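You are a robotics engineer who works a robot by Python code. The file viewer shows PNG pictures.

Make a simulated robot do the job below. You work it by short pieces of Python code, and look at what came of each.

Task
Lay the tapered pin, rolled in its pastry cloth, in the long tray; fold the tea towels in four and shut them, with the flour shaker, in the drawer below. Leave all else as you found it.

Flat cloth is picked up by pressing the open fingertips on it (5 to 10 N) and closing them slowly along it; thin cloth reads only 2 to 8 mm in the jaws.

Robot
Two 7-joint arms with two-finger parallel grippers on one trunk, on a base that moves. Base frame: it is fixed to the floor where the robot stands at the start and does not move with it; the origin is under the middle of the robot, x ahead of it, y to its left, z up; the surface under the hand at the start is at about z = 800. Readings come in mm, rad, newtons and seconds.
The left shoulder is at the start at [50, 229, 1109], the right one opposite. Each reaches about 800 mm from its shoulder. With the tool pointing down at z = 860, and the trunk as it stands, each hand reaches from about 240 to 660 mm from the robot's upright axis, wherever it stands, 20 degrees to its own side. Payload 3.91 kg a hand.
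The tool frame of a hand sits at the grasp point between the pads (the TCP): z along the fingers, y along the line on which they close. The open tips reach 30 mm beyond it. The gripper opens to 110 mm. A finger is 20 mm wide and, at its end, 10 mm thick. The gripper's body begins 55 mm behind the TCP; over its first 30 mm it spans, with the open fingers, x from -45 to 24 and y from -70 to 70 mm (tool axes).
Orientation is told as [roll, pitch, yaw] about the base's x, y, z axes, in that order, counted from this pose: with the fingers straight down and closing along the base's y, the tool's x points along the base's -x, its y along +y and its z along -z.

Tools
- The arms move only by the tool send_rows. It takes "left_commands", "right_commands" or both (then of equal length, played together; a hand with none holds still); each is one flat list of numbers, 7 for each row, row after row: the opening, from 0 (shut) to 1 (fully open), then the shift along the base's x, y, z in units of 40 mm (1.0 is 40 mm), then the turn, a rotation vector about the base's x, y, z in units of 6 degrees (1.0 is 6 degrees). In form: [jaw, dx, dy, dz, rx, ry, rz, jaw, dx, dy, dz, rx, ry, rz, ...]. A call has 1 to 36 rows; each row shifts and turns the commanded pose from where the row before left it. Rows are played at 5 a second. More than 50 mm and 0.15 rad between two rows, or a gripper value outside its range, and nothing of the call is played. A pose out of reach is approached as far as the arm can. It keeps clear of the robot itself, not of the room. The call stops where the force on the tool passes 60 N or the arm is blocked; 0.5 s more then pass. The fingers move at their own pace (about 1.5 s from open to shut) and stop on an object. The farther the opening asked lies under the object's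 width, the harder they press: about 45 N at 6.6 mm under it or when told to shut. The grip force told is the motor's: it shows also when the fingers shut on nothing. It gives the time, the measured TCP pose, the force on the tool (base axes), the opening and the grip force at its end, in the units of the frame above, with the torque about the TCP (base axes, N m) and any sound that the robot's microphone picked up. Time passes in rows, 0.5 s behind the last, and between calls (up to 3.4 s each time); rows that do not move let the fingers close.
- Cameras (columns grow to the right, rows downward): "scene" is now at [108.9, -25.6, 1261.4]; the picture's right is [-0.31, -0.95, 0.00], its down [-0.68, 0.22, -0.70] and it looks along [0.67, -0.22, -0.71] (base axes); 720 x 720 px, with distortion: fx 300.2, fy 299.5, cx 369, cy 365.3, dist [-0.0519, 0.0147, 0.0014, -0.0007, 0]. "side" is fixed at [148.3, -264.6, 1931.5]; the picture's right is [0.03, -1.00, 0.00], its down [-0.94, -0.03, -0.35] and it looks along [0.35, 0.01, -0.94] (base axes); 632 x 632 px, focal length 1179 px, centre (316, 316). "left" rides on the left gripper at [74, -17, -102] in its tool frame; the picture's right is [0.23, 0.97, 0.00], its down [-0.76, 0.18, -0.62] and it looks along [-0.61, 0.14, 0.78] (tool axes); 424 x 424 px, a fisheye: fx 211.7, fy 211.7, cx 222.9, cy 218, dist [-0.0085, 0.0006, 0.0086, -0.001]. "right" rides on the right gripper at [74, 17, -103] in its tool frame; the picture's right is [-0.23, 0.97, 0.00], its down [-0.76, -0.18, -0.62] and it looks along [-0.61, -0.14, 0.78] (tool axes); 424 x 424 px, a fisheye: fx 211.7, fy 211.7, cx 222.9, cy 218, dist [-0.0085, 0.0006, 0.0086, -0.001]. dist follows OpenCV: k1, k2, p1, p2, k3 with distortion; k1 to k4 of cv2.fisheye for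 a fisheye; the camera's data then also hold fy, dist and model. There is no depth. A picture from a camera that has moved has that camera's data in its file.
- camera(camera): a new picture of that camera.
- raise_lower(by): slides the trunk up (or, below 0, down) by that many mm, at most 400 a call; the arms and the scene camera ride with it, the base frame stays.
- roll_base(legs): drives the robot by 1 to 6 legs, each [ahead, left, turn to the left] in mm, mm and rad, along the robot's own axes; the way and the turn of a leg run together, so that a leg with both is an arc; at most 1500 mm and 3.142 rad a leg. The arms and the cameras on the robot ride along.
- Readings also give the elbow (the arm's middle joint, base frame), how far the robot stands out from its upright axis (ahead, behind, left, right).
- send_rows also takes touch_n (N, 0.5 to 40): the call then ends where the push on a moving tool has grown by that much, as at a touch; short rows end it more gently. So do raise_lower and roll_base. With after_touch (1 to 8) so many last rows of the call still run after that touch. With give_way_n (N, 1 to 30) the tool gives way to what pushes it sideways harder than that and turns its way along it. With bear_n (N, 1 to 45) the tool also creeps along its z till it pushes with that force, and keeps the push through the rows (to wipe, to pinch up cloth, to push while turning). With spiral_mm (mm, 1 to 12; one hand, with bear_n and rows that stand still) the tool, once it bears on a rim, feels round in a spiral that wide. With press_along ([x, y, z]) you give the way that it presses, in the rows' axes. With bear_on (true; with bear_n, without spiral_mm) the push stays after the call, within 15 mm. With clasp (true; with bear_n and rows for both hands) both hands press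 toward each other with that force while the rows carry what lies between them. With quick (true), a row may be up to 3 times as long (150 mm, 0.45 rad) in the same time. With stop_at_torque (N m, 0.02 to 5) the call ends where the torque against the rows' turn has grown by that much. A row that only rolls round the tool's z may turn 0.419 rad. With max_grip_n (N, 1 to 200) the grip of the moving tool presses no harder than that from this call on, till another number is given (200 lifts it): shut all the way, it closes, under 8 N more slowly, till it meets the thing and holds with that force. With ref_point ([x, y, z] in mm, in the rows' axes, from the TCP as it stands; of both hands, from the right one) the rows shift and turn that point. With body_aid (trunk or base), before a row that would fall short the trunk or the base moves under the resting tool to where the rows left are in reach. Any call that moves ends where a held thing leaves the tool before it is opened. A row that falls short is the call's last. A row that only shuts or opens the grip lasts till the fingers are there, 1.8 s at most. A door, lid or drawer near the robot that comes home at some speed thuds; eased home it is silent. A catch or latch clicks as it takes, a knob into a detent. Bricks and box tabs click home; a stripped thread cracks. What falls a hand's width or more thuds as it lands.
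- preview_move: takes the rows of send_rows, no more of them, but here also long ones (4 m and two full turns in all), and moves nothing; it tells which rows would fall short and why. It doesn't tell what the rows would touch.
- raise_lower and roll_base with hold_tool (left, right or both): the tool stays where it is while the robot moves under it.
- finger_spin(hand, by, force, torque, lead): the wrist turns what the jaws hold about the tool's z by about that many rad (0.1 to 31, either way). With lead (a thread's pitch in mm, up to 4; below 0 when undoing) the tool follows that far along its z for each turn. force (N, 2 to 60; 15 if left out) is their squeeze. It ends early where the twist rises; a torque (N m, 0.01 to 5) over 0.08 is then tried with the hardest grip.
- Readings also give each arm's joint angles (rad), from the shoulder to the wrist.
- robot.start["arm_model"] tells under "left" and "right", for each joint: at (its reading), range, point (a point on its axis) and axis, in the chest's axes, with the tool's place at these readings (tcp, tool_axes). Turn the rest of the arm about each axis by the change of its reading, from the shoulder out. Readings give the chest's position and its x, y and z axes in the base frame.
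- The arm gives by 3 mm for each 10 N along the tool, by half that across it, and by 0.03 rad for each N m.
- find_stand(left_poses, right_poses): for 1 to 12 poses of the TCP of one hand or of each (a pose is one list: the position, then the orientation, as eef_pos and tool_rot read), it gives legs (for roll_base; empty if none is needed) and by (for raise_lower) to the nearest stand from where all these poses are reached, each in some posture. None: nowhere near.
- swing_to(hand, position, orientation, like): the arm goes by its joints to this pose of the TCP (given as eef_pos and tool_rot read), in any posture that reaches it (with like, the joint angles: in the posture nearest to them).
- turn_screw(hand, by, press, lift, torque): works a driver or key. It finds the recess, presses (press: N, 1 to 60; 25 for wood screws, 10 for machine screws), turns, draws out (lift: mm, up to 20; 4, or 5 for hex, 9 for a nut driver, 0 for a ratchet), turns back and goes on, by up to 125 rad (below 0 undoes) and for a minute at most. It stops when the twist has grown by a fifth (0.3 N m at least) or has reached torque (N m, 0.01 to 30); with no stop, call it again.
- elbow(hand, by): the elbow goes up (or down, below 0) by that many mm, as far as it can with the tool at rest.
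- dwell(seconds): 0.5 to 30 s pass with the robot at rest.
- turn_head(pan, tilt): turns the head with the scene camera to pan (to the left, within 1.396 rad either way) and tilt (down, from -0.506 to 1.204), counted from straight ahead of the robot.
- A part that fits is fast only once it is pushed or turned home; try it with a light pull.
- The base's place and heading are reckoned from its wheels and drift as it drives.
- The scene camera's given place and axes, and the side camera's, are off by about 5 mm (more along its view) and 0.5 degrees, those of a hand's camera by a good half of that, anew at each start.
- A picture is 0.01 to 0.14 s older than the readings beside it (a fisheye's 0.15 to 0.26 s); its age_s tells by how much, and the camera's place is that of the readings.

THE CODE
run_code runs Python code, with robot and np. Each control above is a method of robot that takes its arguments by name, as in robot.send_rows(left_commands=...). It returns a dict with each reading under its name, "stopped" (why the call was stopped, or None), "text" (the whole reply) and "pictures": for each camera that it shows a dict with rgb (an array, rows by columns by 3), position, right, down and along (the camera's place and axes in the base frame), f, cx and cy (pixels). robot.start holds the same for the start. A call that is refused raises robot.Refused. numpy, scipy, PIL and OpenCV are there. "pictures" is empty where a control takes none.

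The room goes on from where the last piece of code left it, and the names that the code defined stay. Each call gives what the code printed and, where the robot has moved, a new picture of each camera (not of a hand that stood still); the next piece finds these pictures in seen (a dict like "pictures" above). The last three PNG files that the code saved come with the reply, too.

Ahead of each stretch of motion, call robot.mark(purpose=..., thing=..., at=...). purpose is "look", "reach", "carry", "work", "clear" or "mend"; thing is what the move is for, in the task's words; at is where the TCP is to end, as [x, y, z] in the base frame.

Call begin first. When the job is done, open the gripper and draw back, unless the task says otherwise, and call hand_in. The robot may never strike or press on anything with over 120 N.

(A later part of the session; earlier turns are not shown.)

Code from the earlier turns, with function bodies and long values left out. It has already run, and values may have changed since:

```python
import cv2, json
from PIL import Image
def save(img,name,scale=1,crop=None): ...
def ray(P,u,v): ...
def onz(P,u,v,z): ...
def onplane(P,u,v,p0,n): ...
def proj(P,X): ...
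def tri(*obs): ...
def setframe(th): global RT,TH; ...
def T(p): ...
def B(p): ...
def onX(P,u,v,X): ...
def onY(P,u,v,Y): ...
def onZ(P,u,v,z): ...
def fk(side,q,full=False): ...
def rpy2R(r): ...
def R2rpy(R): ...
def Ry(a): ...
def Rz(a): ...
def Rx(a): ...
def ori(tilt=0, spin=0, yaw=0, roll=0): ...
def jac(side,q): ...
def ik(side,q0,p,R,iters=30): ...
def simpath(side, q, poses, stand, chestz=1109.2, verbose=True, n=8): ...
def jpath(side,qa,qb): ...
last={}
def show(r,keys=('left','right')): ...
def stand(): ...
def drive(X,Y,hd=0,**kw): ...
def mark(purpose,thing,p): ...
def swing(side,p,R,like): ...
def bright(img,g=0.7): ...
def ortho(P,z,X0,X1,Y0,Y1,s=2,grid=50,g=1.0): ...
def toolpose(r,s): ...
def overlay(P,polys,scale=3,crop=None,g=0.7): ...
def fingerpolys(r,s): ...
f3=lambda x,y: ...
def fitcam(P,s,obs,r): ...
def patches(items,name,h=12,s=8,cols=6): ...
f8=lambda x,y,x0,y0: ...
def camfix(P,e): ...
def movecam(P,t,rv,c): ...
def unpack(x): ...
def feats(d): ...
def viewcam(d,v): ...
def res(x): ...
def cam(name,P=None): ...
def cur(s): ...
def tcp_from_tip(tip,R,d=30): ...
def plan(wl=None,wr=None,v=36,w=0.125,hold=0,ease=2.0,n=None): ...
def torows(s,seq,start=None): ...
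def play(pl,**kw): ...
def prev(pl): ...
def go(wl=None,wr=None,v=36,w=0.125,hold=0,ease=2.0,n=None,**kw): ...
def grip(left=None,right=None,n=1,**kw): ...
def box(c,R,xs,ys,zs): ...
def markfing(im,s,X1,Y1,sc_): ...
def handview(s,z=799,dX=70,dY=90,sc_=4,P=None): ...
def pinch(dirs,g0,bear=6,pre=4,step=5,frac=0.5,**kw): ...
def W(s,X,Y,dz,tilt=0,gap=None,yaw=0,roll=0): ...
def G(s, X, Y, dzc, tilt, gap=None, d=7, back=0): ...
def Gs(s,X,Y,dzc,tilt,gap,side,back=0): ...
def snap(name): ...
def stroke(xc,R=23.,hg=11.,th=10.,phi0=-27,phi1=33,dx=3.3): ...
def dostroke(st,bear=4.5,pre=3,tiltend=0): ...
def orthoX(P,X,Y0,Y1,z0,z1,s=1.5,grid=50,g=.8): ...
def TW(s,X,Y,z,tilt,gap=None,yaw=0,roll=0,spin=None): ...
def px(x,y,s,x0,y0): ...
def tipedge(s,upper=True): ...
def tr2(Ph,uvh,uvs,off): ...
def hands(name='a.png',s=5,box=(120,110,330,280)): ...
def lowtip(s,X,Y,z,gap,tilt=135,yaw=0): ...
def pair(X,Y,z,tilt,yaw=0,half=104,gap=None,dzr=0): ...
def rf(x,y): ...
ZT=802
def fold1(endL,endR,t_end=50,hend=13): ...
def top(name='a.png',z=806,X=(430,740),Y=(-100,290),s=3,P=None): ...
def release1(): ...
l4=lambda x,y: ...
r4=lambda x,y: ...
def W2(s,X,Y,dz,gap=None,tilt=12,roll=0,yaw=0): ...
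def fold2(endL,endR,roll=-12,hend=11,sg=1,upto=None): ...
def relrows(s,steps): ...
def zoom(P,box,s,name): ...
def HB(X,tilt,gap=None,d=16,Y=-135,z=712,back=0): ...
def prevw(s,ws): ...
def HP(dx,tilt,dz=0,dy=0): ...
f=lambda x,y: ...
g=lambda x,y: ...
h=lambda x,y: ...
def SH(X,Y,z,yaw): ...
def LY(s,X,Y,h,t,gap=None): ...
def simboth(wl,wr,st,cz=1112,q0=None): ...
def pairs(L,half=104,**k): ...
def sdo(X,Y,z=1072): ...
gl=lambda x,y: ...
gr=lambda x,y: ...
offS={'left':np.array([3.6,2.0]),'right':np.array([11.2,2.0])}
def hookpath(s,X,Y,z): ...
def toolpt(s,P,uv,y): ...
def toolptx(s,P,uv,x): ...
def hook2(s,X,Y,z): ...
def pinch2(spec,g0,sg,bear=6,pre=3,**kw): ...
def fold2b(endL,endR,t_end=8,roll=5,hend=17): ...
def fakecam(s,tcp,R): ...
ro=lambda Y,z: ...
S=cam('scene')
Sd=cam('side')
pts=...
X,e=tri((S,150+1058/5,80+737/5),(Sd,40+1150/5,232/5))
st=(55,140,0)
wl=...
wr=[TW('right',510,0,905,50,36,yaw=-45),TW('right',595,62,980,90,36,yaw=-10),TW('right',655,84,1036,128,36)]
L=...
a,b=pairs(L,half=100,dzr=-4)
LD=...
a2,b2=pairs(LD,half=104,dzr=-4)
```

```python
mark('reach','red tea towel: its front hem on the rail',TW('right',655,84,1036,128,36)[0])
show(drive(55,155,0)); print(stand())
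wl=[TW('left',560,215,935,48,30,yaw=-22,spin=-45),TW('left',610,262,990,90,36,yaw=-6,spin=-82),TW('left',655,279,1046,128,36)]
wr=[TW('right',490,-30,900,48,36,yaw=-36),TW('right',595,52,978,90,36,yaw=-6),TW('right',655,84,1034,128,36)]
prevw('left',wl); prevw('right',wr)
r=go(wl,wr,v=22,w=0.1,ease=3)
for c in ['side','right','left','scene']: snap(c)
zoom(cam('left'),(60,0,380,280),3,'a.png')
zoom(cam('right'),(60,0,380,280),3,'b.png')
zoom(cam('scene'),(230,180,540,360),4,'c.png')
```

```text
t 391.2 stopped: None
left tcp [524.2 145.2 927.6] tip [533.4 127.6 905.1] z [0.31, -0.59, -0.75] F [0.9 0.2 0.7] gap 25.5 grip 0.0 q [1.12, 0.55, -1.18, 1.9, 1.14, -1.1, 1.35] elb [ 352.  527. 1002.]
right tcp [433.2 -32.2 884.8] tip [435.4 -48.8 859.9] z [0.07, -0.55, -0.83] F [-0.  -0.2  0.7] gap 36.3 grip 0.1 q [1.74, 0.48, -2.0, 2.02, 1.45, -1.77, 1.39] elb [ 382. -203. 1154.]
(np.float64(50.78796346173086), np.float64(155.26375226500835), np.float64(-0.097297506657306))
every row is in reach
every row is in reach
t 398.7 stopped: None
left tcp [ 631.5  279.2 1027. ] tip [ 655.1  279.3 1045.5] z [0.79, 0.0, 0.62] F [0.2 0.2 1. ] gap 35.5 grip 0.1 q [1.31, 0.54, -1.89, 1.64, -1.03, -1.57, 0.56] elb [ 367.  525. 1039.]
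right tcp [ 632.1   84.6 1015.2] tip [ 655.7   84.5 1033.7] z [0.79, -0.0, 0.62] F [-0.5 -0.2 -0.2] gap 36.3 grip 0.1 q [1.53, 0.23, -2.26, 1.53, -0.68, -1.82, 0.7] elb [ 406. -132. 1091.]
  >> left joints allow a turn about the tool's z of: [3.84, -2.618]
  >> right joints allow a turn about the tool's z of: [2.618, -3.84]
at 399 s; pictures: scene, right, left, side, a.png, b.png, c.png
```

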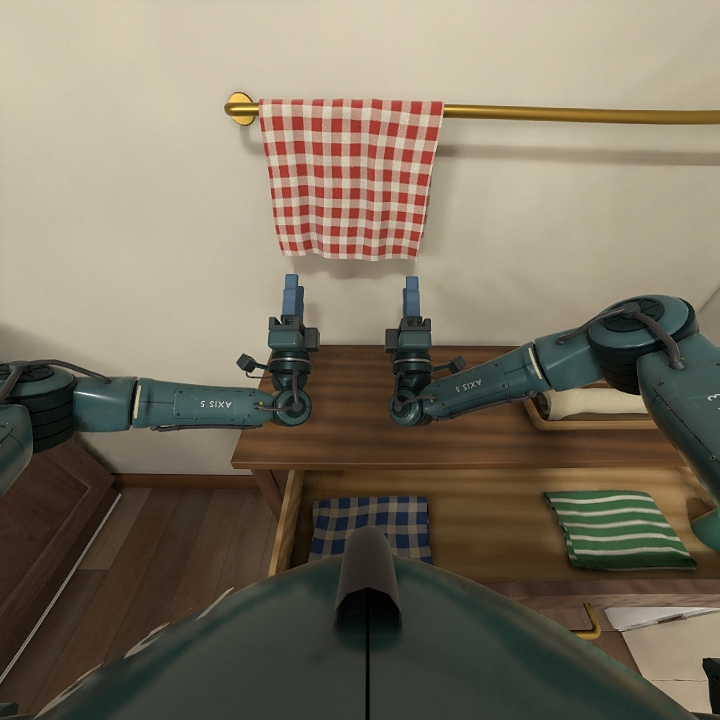

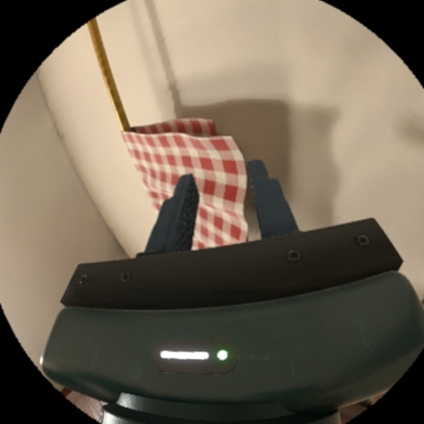

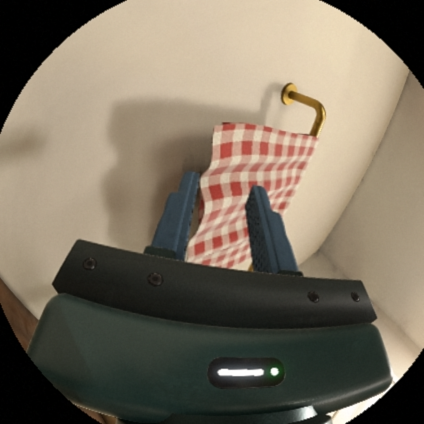

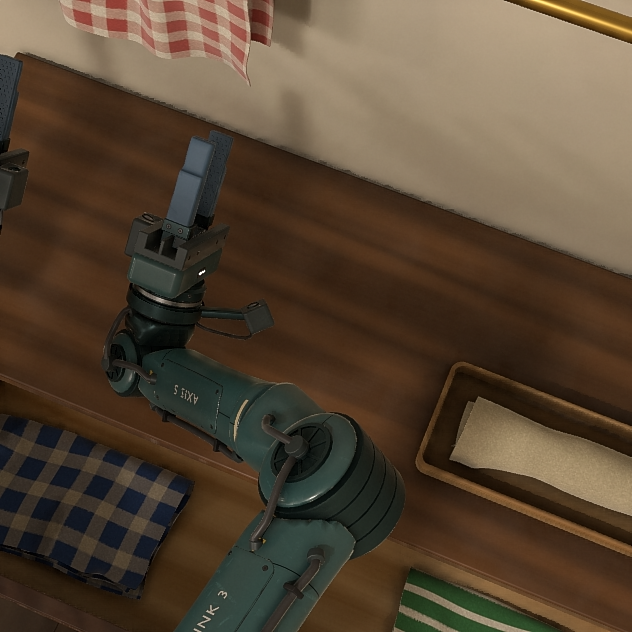

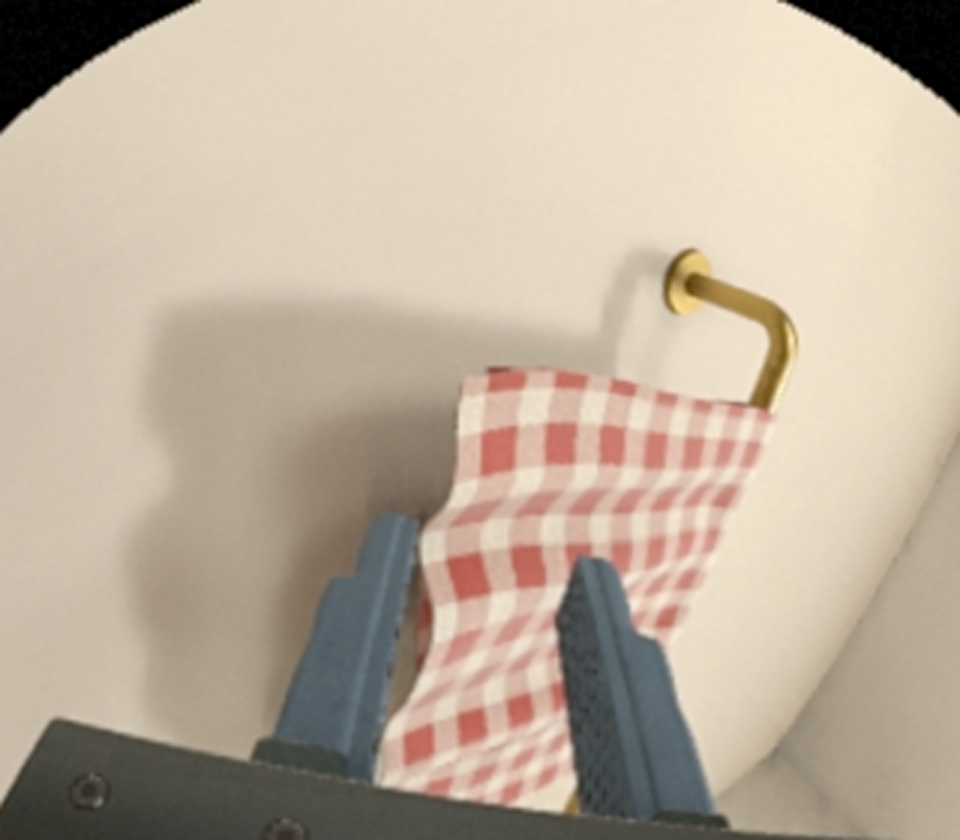

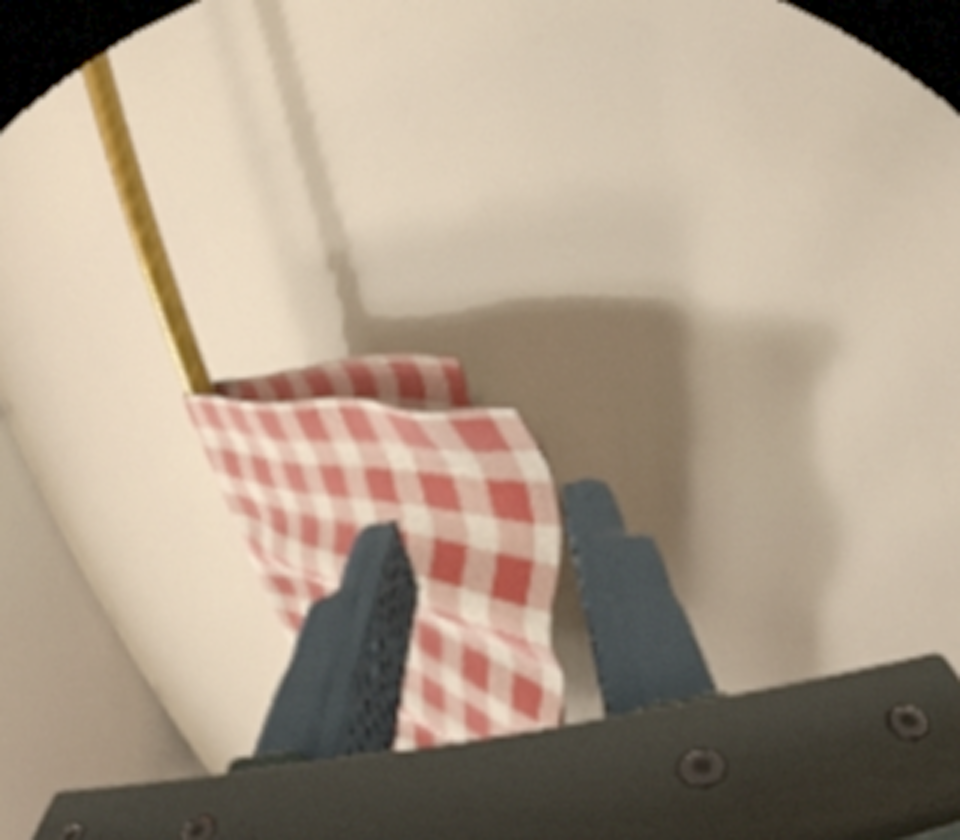

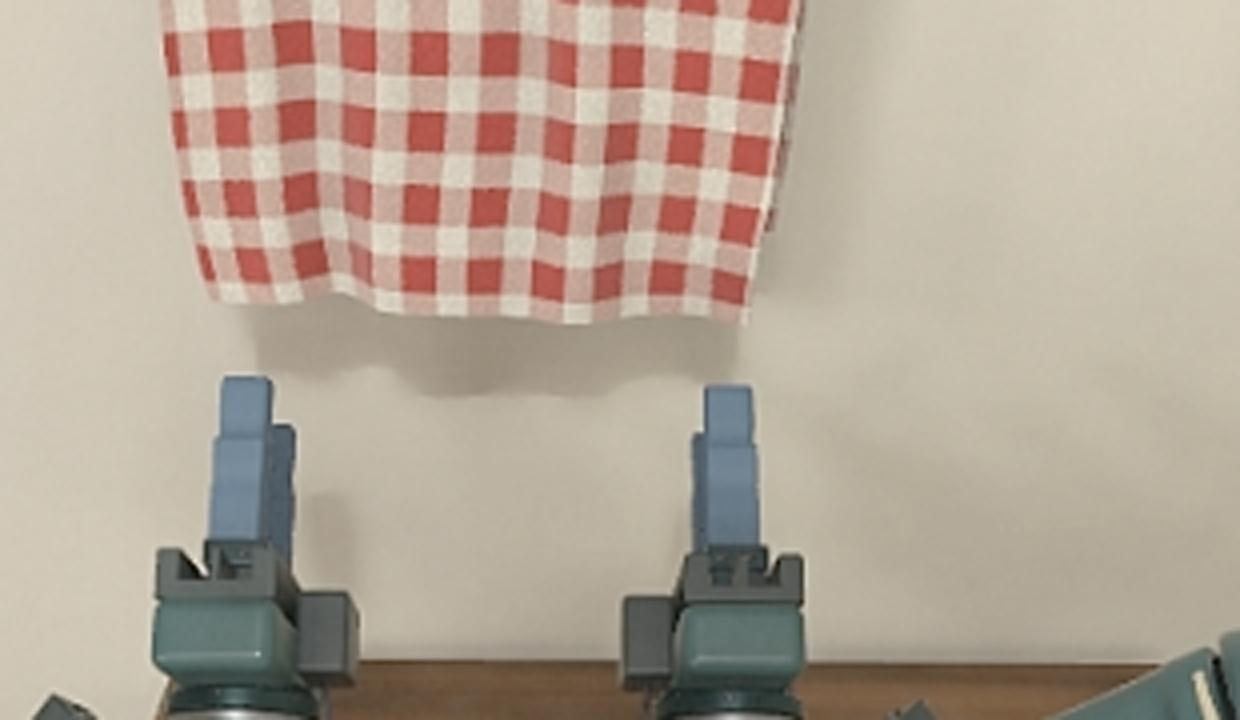

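```python
def zg(P,box,s,grid=10):
    x0,y0,x1,y1=box; im=cv2.resize(P['rgb'][y0:y1,x0:x1],None,fx=s,fy=s,interpolation=cv2.INTER_CUBIC).copy()
    for x in range((x0//grid+1)*grid,x1,grid):
        u=int((x-x0+.5)*s); cv2.line(im,(u,0),(u,8),(0,0,255),1); cv2.putText(im,str(x),(u+2,18),0,.4,(0,0,255),1)
    for y in range((y0//grid+1)*grid,y1,grid):
        v=int((y-y0+.5)*s); cv2.line(im,(0,v),(8,v),(0,0,255),1); cv2.putText(im,str(y),(10,v+4),0,.4,(0,0,255),1)
    return im
Image.fromarray(np.hstack([zg(cam('left'),(180,110,250,210),10),zg(cam('right'),(195,110,265,210),10)])).save('a.png')
Image.fromarray(np.vstack([zg(cam('scene'),(270,235,430,295),10),zg(cam('side'),(130,30,290,90),10)])).save('b.png')
```

```text
at 399 s; pictures: a.png, b.png
```

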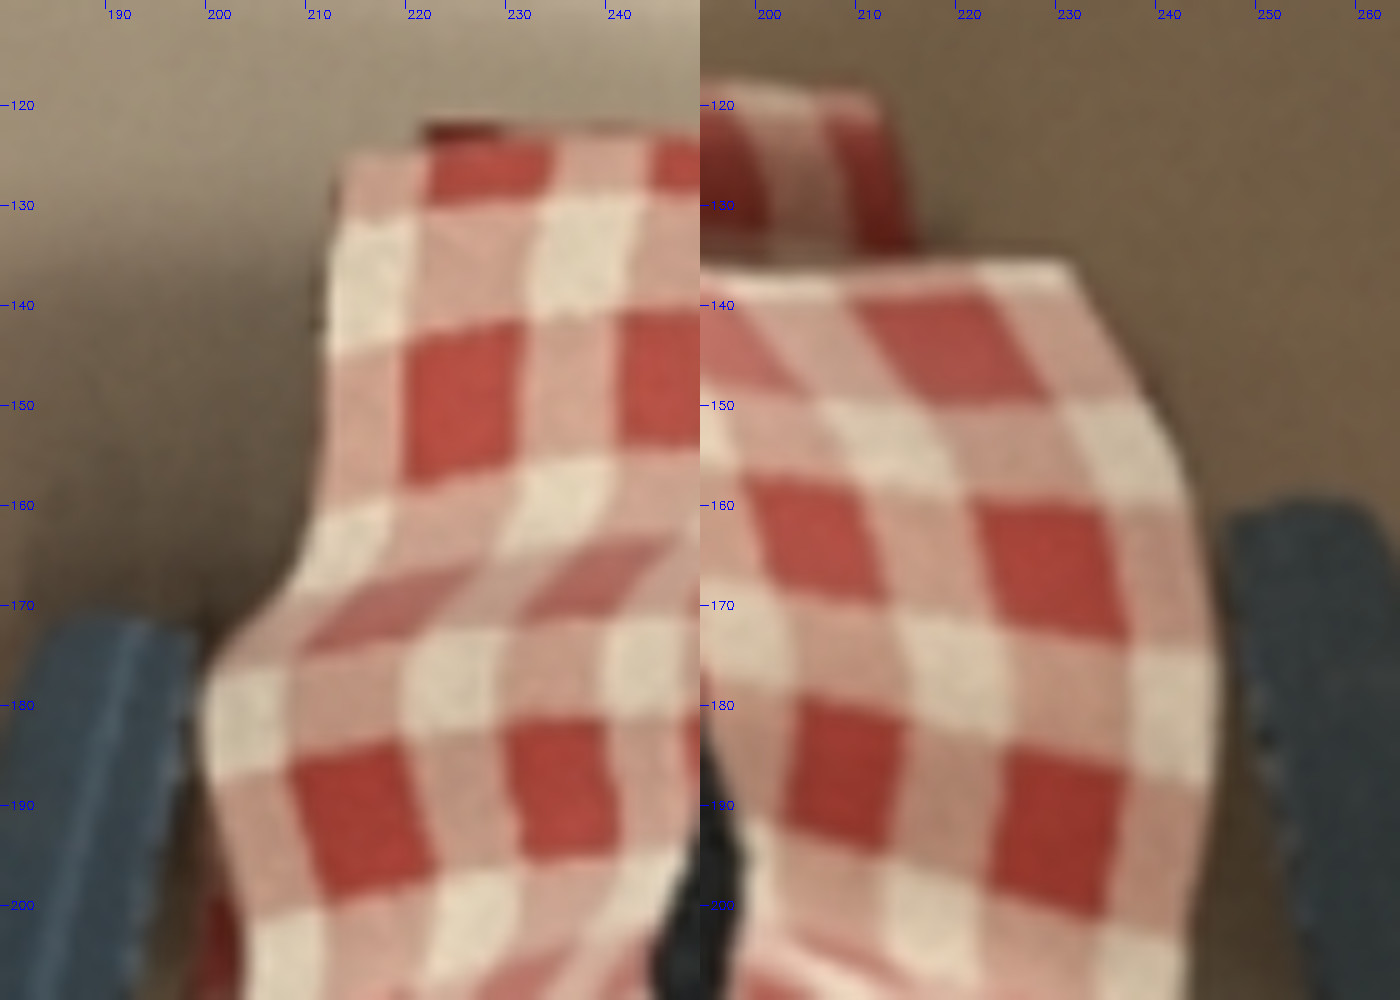

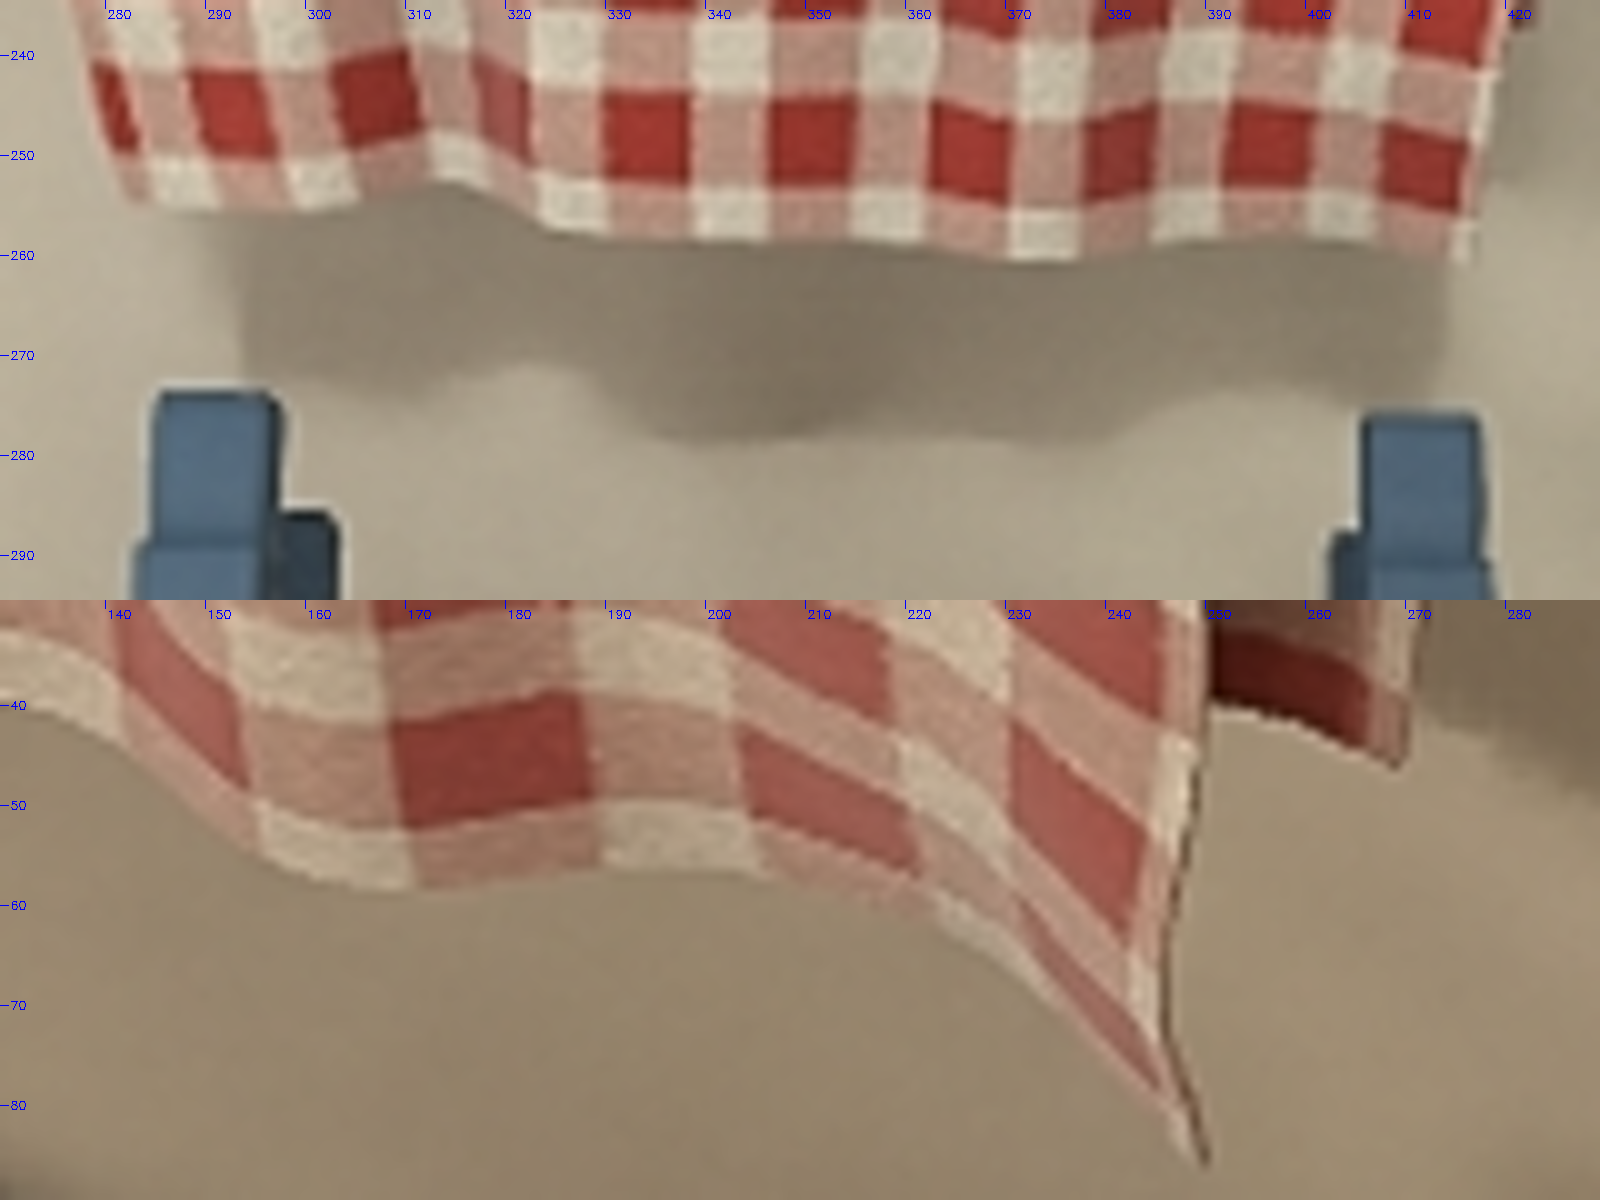

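```python
S=cam('scene'); Sd=cam('side'); offC={}
for s,uv in(('left',(291.1,273.7)),('right',(411.5,275.9))):
    p,R=cur(s); up=R[:,1]*np.sign(R[2,1]); q=p+29.5*R[:,2]+up*(last[s+'_finger_gap']/2+9)
    pp=proj(S,B(q[None]))[0]; offC[s]=np.array(uv)-pp; print(s,'scene off',offC[s].round(1),'side pred',proj(Sd,B(q[None]))[0].round(1), proj(Sd,B((p+29.5*R[:,2]-up*18)[None]))[0].round(1))
HL=[((214,125),(282.3,254.9)),((212.8,132),(285.1,255.1)),((212.1,145),(291.5,255.4)),((211.1,161.5),(299,255.7)),((208.5,168.7),(305.7,254.5)),((200,177.5),(312.9,252.8))]
for a,b in HL:
    X,e=tri((cam('left'),*a),(S,*(np.array(b)-offC['left']))); print('L',T(X).round(1),e)
HR=[((231.8,135.5),(416.2,260.9),(250.3,86.3)),((239.5,149.5),(406.9,258.6),(233.5,68)),((244,160.7),(400.1,258.2),(223.2,61.6)),((246.5,174.7),(391.5,258.3),(206.1,57.1)),((245.9,188.3),(384.7,259.2),(190,56.2))]
for a,b,c in HR:
    X,e=tri((cam('right'),*a),(S,*(np.array(b)-offC['right']))); X2,e2=tri((cam('right'),*a),(Sd,*(np.array(c)-offS['right']))); print('R',T(X).round(1),e,T(X2).round(1),e2)
X2,e2=tri((cam('right'),212.3,119),(Sd,*(np.array((269.3,46.4))-offS['right']))); print('back R',T(X2).round(1),e2)
print('back L corner ray',[onZ(cam('left'),221.5,121.7,z).round() for z in(1085,1095,1105)])
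Image.fromarray(zg(Sd,(170,115,250,175),12)).save('a.png')
```

```text
left scene off [1.  0.9] side pred [-23.1  60.2] [ 2.1 57.3]
right scene off [ 5.5 -3.4] side pred [186.7 142.6] [203.7 136.2]
L [ 711.1  310.  1070.7] [0.3, 0.3]
L [ 709.9  304.  1070.5] [0.2, 0.2]
L [ 707.4  291.9 1071. ] [0.1, 0.1]
L [ 703.8  276.9 1071.5] [0.3, 0.3]
L [ 707.6  266.1 1073. ] [0.9, 0.9]
L [ 715.9  252.9 1072.2] [0.4, 0.4]
R [ 702.2   69.5 1054.8] [0.1, 0.1] [ 705.3   68.  1056.4] [2.5, 2.5]
R [ 710.    86.4 1055.8] [0.1, 0.1] [ 715.1   86.9 1059.2] [1.8, 1.8]
R [ 712.5   99.2 1055.4] [0.3, 0.3] [ 717.6   99.  1058.1] [2.9, 2.9]
R [ 712.3  115.1 1055.4] [0.1, 0.1] [ 716.4  114.5 1057.5] [2.7, 2.7]
R [ 707.2  128.2 1055.5] [0.0, 0.0] [ 711.5  127.8 1057.7] [3.0, 3.0]
back R [ 726.1   57.  1094.3] [2.3, 2.3]
back L corner ray [array([ 719.,  312., 1085.]), array([ 730.,  308., 1095.]), array([ 742.,  305., 1105.])]
at 399 s; pictures: a.png
```

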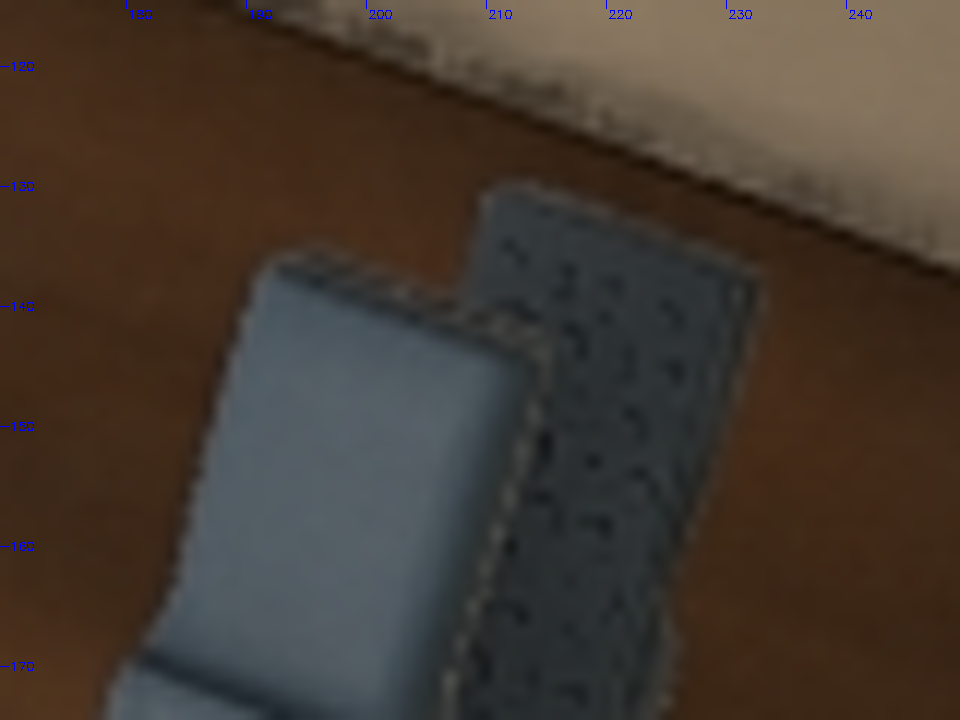

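```python
offS['right']=np.array([16,-1.6])
for a,b,c in HR[:4]:
    X2,e2=tri((cam('right'),*a),(Sd,*(np.array(c)-offS['right']))); print('R',T(X2).round(1),e2)
hl=(706,284,1071); hr=(713,96,1056)
wl=[lowtip('left',hl[0]-8,hl[1],hl[2]-14,40,133)]+hook2('left',*hl)
wr=[lowtip('right',hr[0]-8,hr[1],hr[2]-14,40,133)]+hook2('right',*hr)
prevw('left',wl); prevw('right',wr)
mark('reach','red tea towel: hook its front hem',wr[-1][0])
r=go(wl,wr,v=8,w=0.06,ease=1.5)
for c in ['side','right','left','scene']: snap(c)
Image.fromarray(np.hstack([zg(cam('left'),(150,90,310,260),5),zg(cam('right'),(140,90,300,260),5)])).save('a.png')
zoom(cam('scene'),(230,200,470,330),5,'c.png')
```

```text
R [ 702.2   69.  1054.6] [0.5, 0.5]
R [ 712.1   87.9 1057.6] [0.4, 0.4]
R [ 714.7   99.9 1056.6] [0.6, 0.6]
R [ 713.5  115.3 1056.2] [0.4, 0.4]
every row is in reach
every row is in reach
t 401.7 stopped: None
left tcp [ 675.2  285.4 1077.9] tip [ 696.6  285.3 1099. ] z [0.71, -0.0, 0.7] F [0.6 0.  0.7] gap 40.3 grip 0.1 q [1.38, 0.5, -1.84, 1.47, -1.06, -1.48, 0.64] elb [ 378.  513. 1055.]
right tcp [ 681.9   95.6 1062.8] tip [ 703.2   95.5 1083.9] z [0.71, -0.0, 0.7] F [ 0.  -0.1 -0.2] gap 40.3 grip 0.2 q [1.46, 0.22, -2.04, 1.29, -0.85, -1.62, 0.68] elb [ 405. -126. 1073.]
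  >> left joints allow a turn about the tool's z of: [4.014, -2.443]
  >> right joints allow a turn about the tool's z of: [2.443, -3.84]
at 402 s; pictures: scene, right, left, side, a.png, c.png
```

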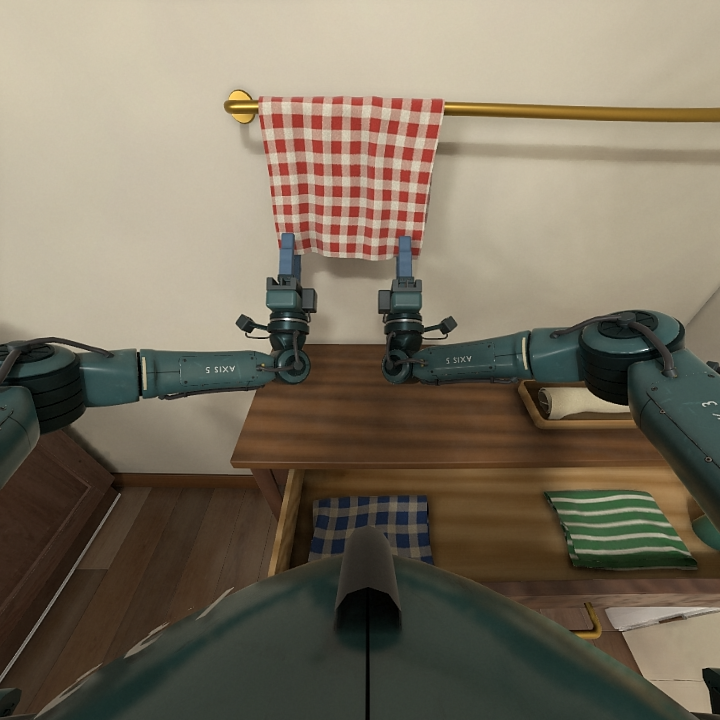

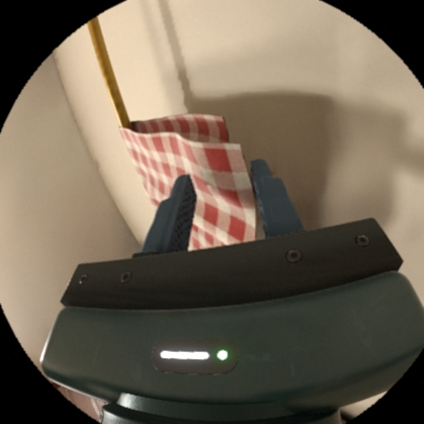

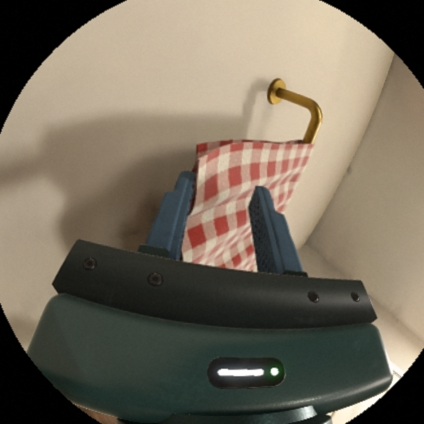

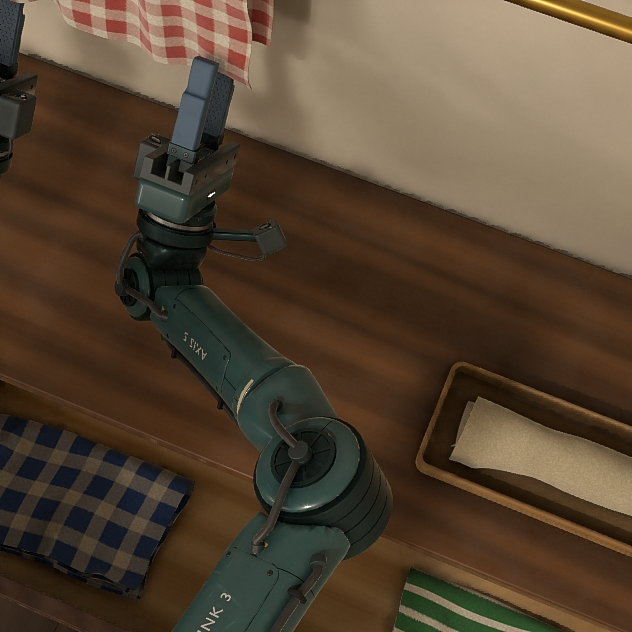

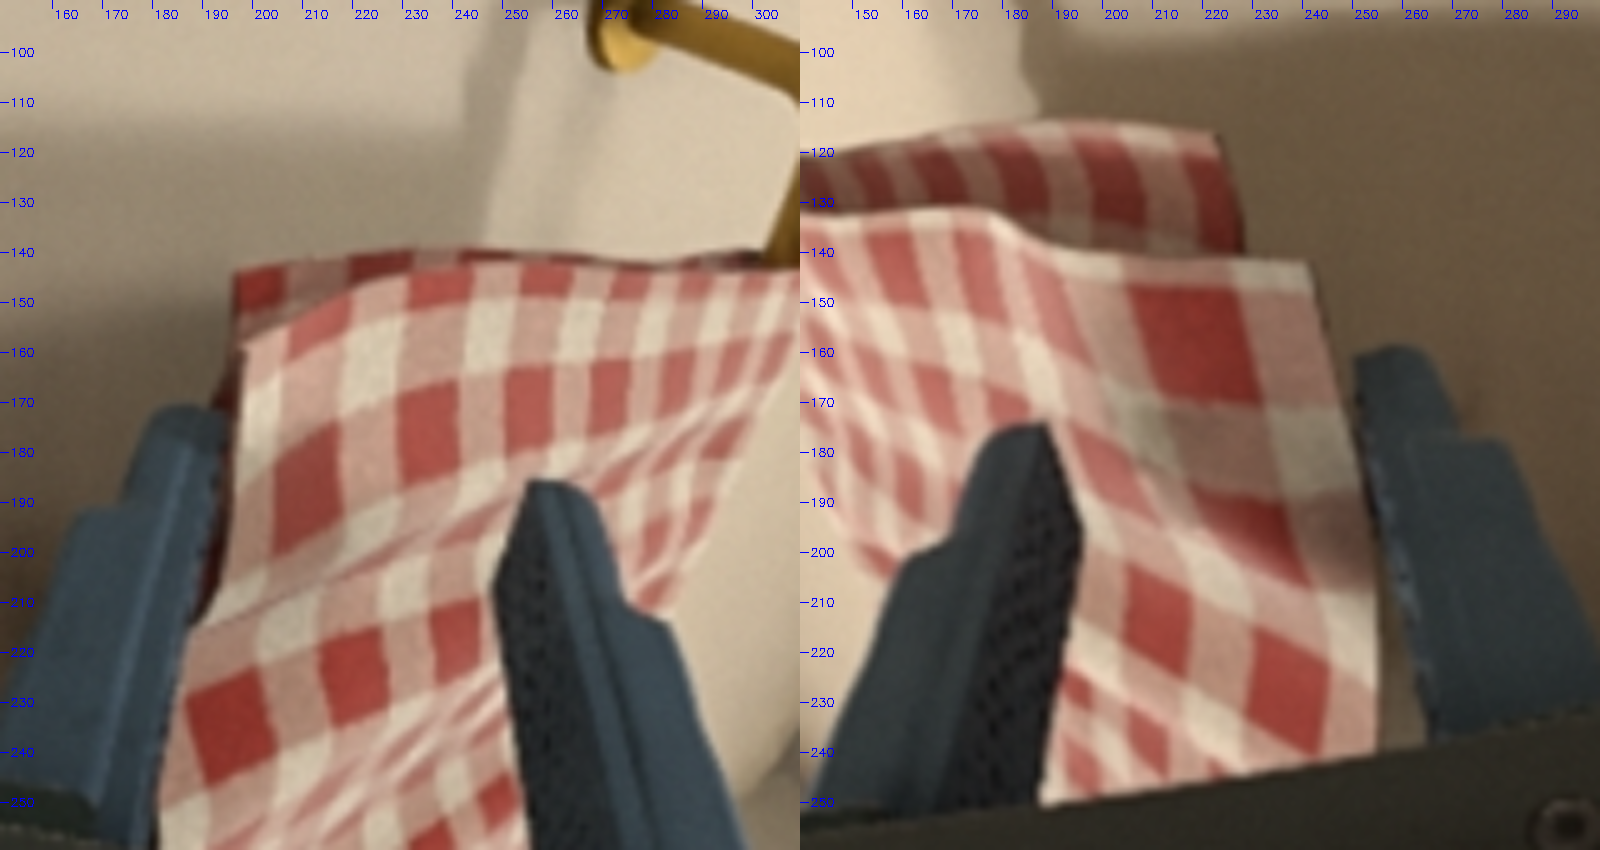

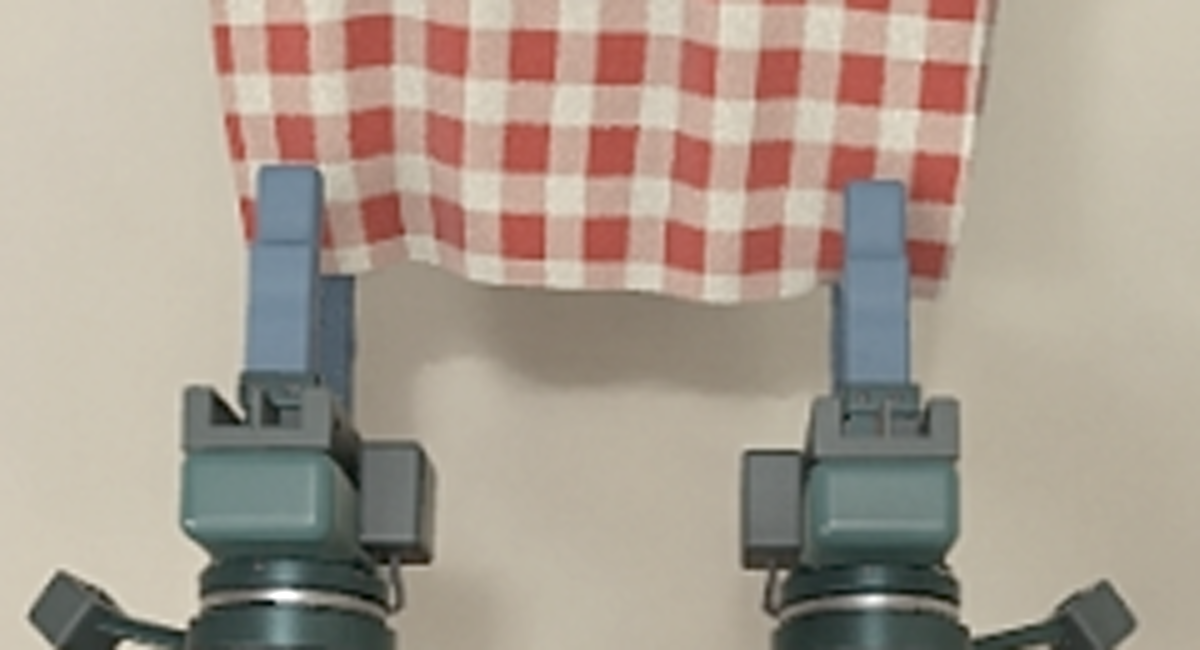

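```python
for s,pts in(('right',[((248,171),10),((253,193),-4),((255,209),-19)]),('left',[((197.5,165),20),((197,185),8),((194,208),-7)])):
    for uv,x in pts: print(s,uv,[toolptx(s,cam(s),uv,xx).tolist() for xx in(x-4,x,x+4)])
p,R=cur('right'); up=R[:,1]*np.sign(R[2,1]); Sd=cam('side')
im=zg(Sd,(180,40,270,130),10)
for dz in(30,25,20,15,10,5):
    for x in(-10,10):
        uv=proj(Sd,B((p+dz*R[:,2]-up*20+x*R[:,0])[None]))[0]+offS['right']; cv2.circle(im,(int((uv[0]-180+.5)*10),int((uv[1]-40+.5)*10)),3,(0,255,0),-1)
Image.fromarray(im).save('a.png')
```

```text
right (248, 171) [[6.0, 18.7, 22.7], [10.0, 18.6, 14.8], [14.0, 18.4, 6.8]]
right (253, 193) [[-8.0, 19.2, 17.3], [-4.0, 19.1, 11.1], [0.0, 19.0, 4.8]]
right (255, 209) [[-23.0, 18.7, 19.4], [-19.0, 18.6, 14.1], [-15.0, 18.6, 8.8]]
left (197.5, 165) [[16.0, -20.0, 29.4], [20.0, -19.8, 20.7], [24.0, -19.6, 12.1]]
left (197, 185) [[4.0, -17.7, 24.1], [8.0, -17.7, 17.2], [12.0, -17.6, 10.3]]
left (194, 208) [[-11.0, -16.7, 18.6], [-7.0, -16.8, 13.1], [-3.0, -16.8, 7.7]]
at 402 s; pictures: a.png
```

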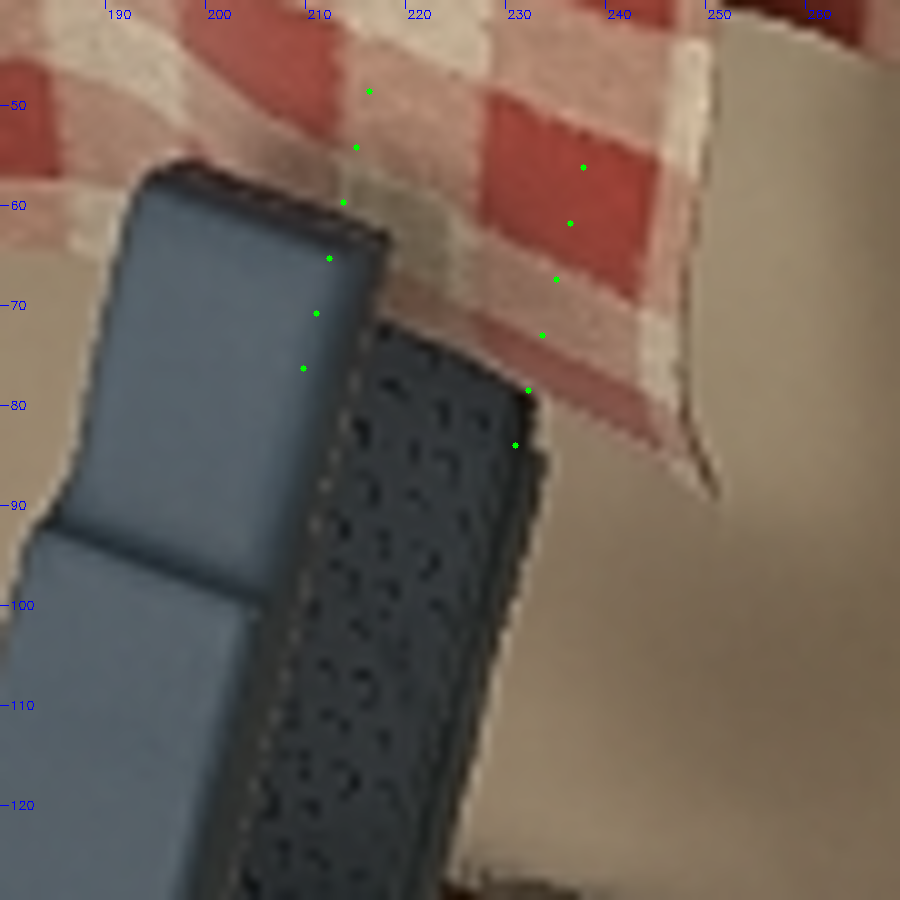

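```python
u=np.array([-.707,0,.707]); bk=np.array([-1,0,-.3]); z0=np.zeros(3)
steps=[(32,-3*u+2*bk),(23,-4*u+2*bk),(14,-4*u+2*bk),(0,-4*u),(0,z0),(0,z0),(0,z0)]
r=show(robot.send_rows(left_commands=relrows('left',steps),right_commands=relrows('right',steps),max_grip_n=25))
for c in ['side','right','left','scene']: snap(c)
Image.fromarray(np.hstack([zg(cam('left'),(150,90,310,260),5),zg(cam('right'),(140,90,300,260),5)])).save('a.png')
zoom(cam('scene'),(230,200,470,330),5,'c.png')
```

```text
t 404.5 stopped: None
left tcp [ 679.5  284.7 1065.8] tip [ 700.8  284.6 1086.9] z [0.71, -0.0, 0.7] F [ 0.4 -0.1  1.1] gap 1.9 grip 35.0 q [1.35, 0.48, -1.84, 1.42, -1.08, -1.48, 0.67] elb [ 378.  508. 1048.]
right tcp [ 686.9   95.8 1050.9] tip [ 708.2   95.7 1072. ] z [0.71, -0.0, 0.7] F [ 0.1 -0.3  0. ] gap 1.9 grip 36.0 q [1.44, 0.2, -2.04, 1.23, -0.87, -1.61, 0.71] elb [ 405. -121. 1064.]
  >> left joints allow a turn about the tool's z of: [4.014, -2.443]
  >> right joints allow a turn about the tool's z of: [2.443, -4.014]
at 405 s; pictures: scene, right, left, side, a.png, c.png
```

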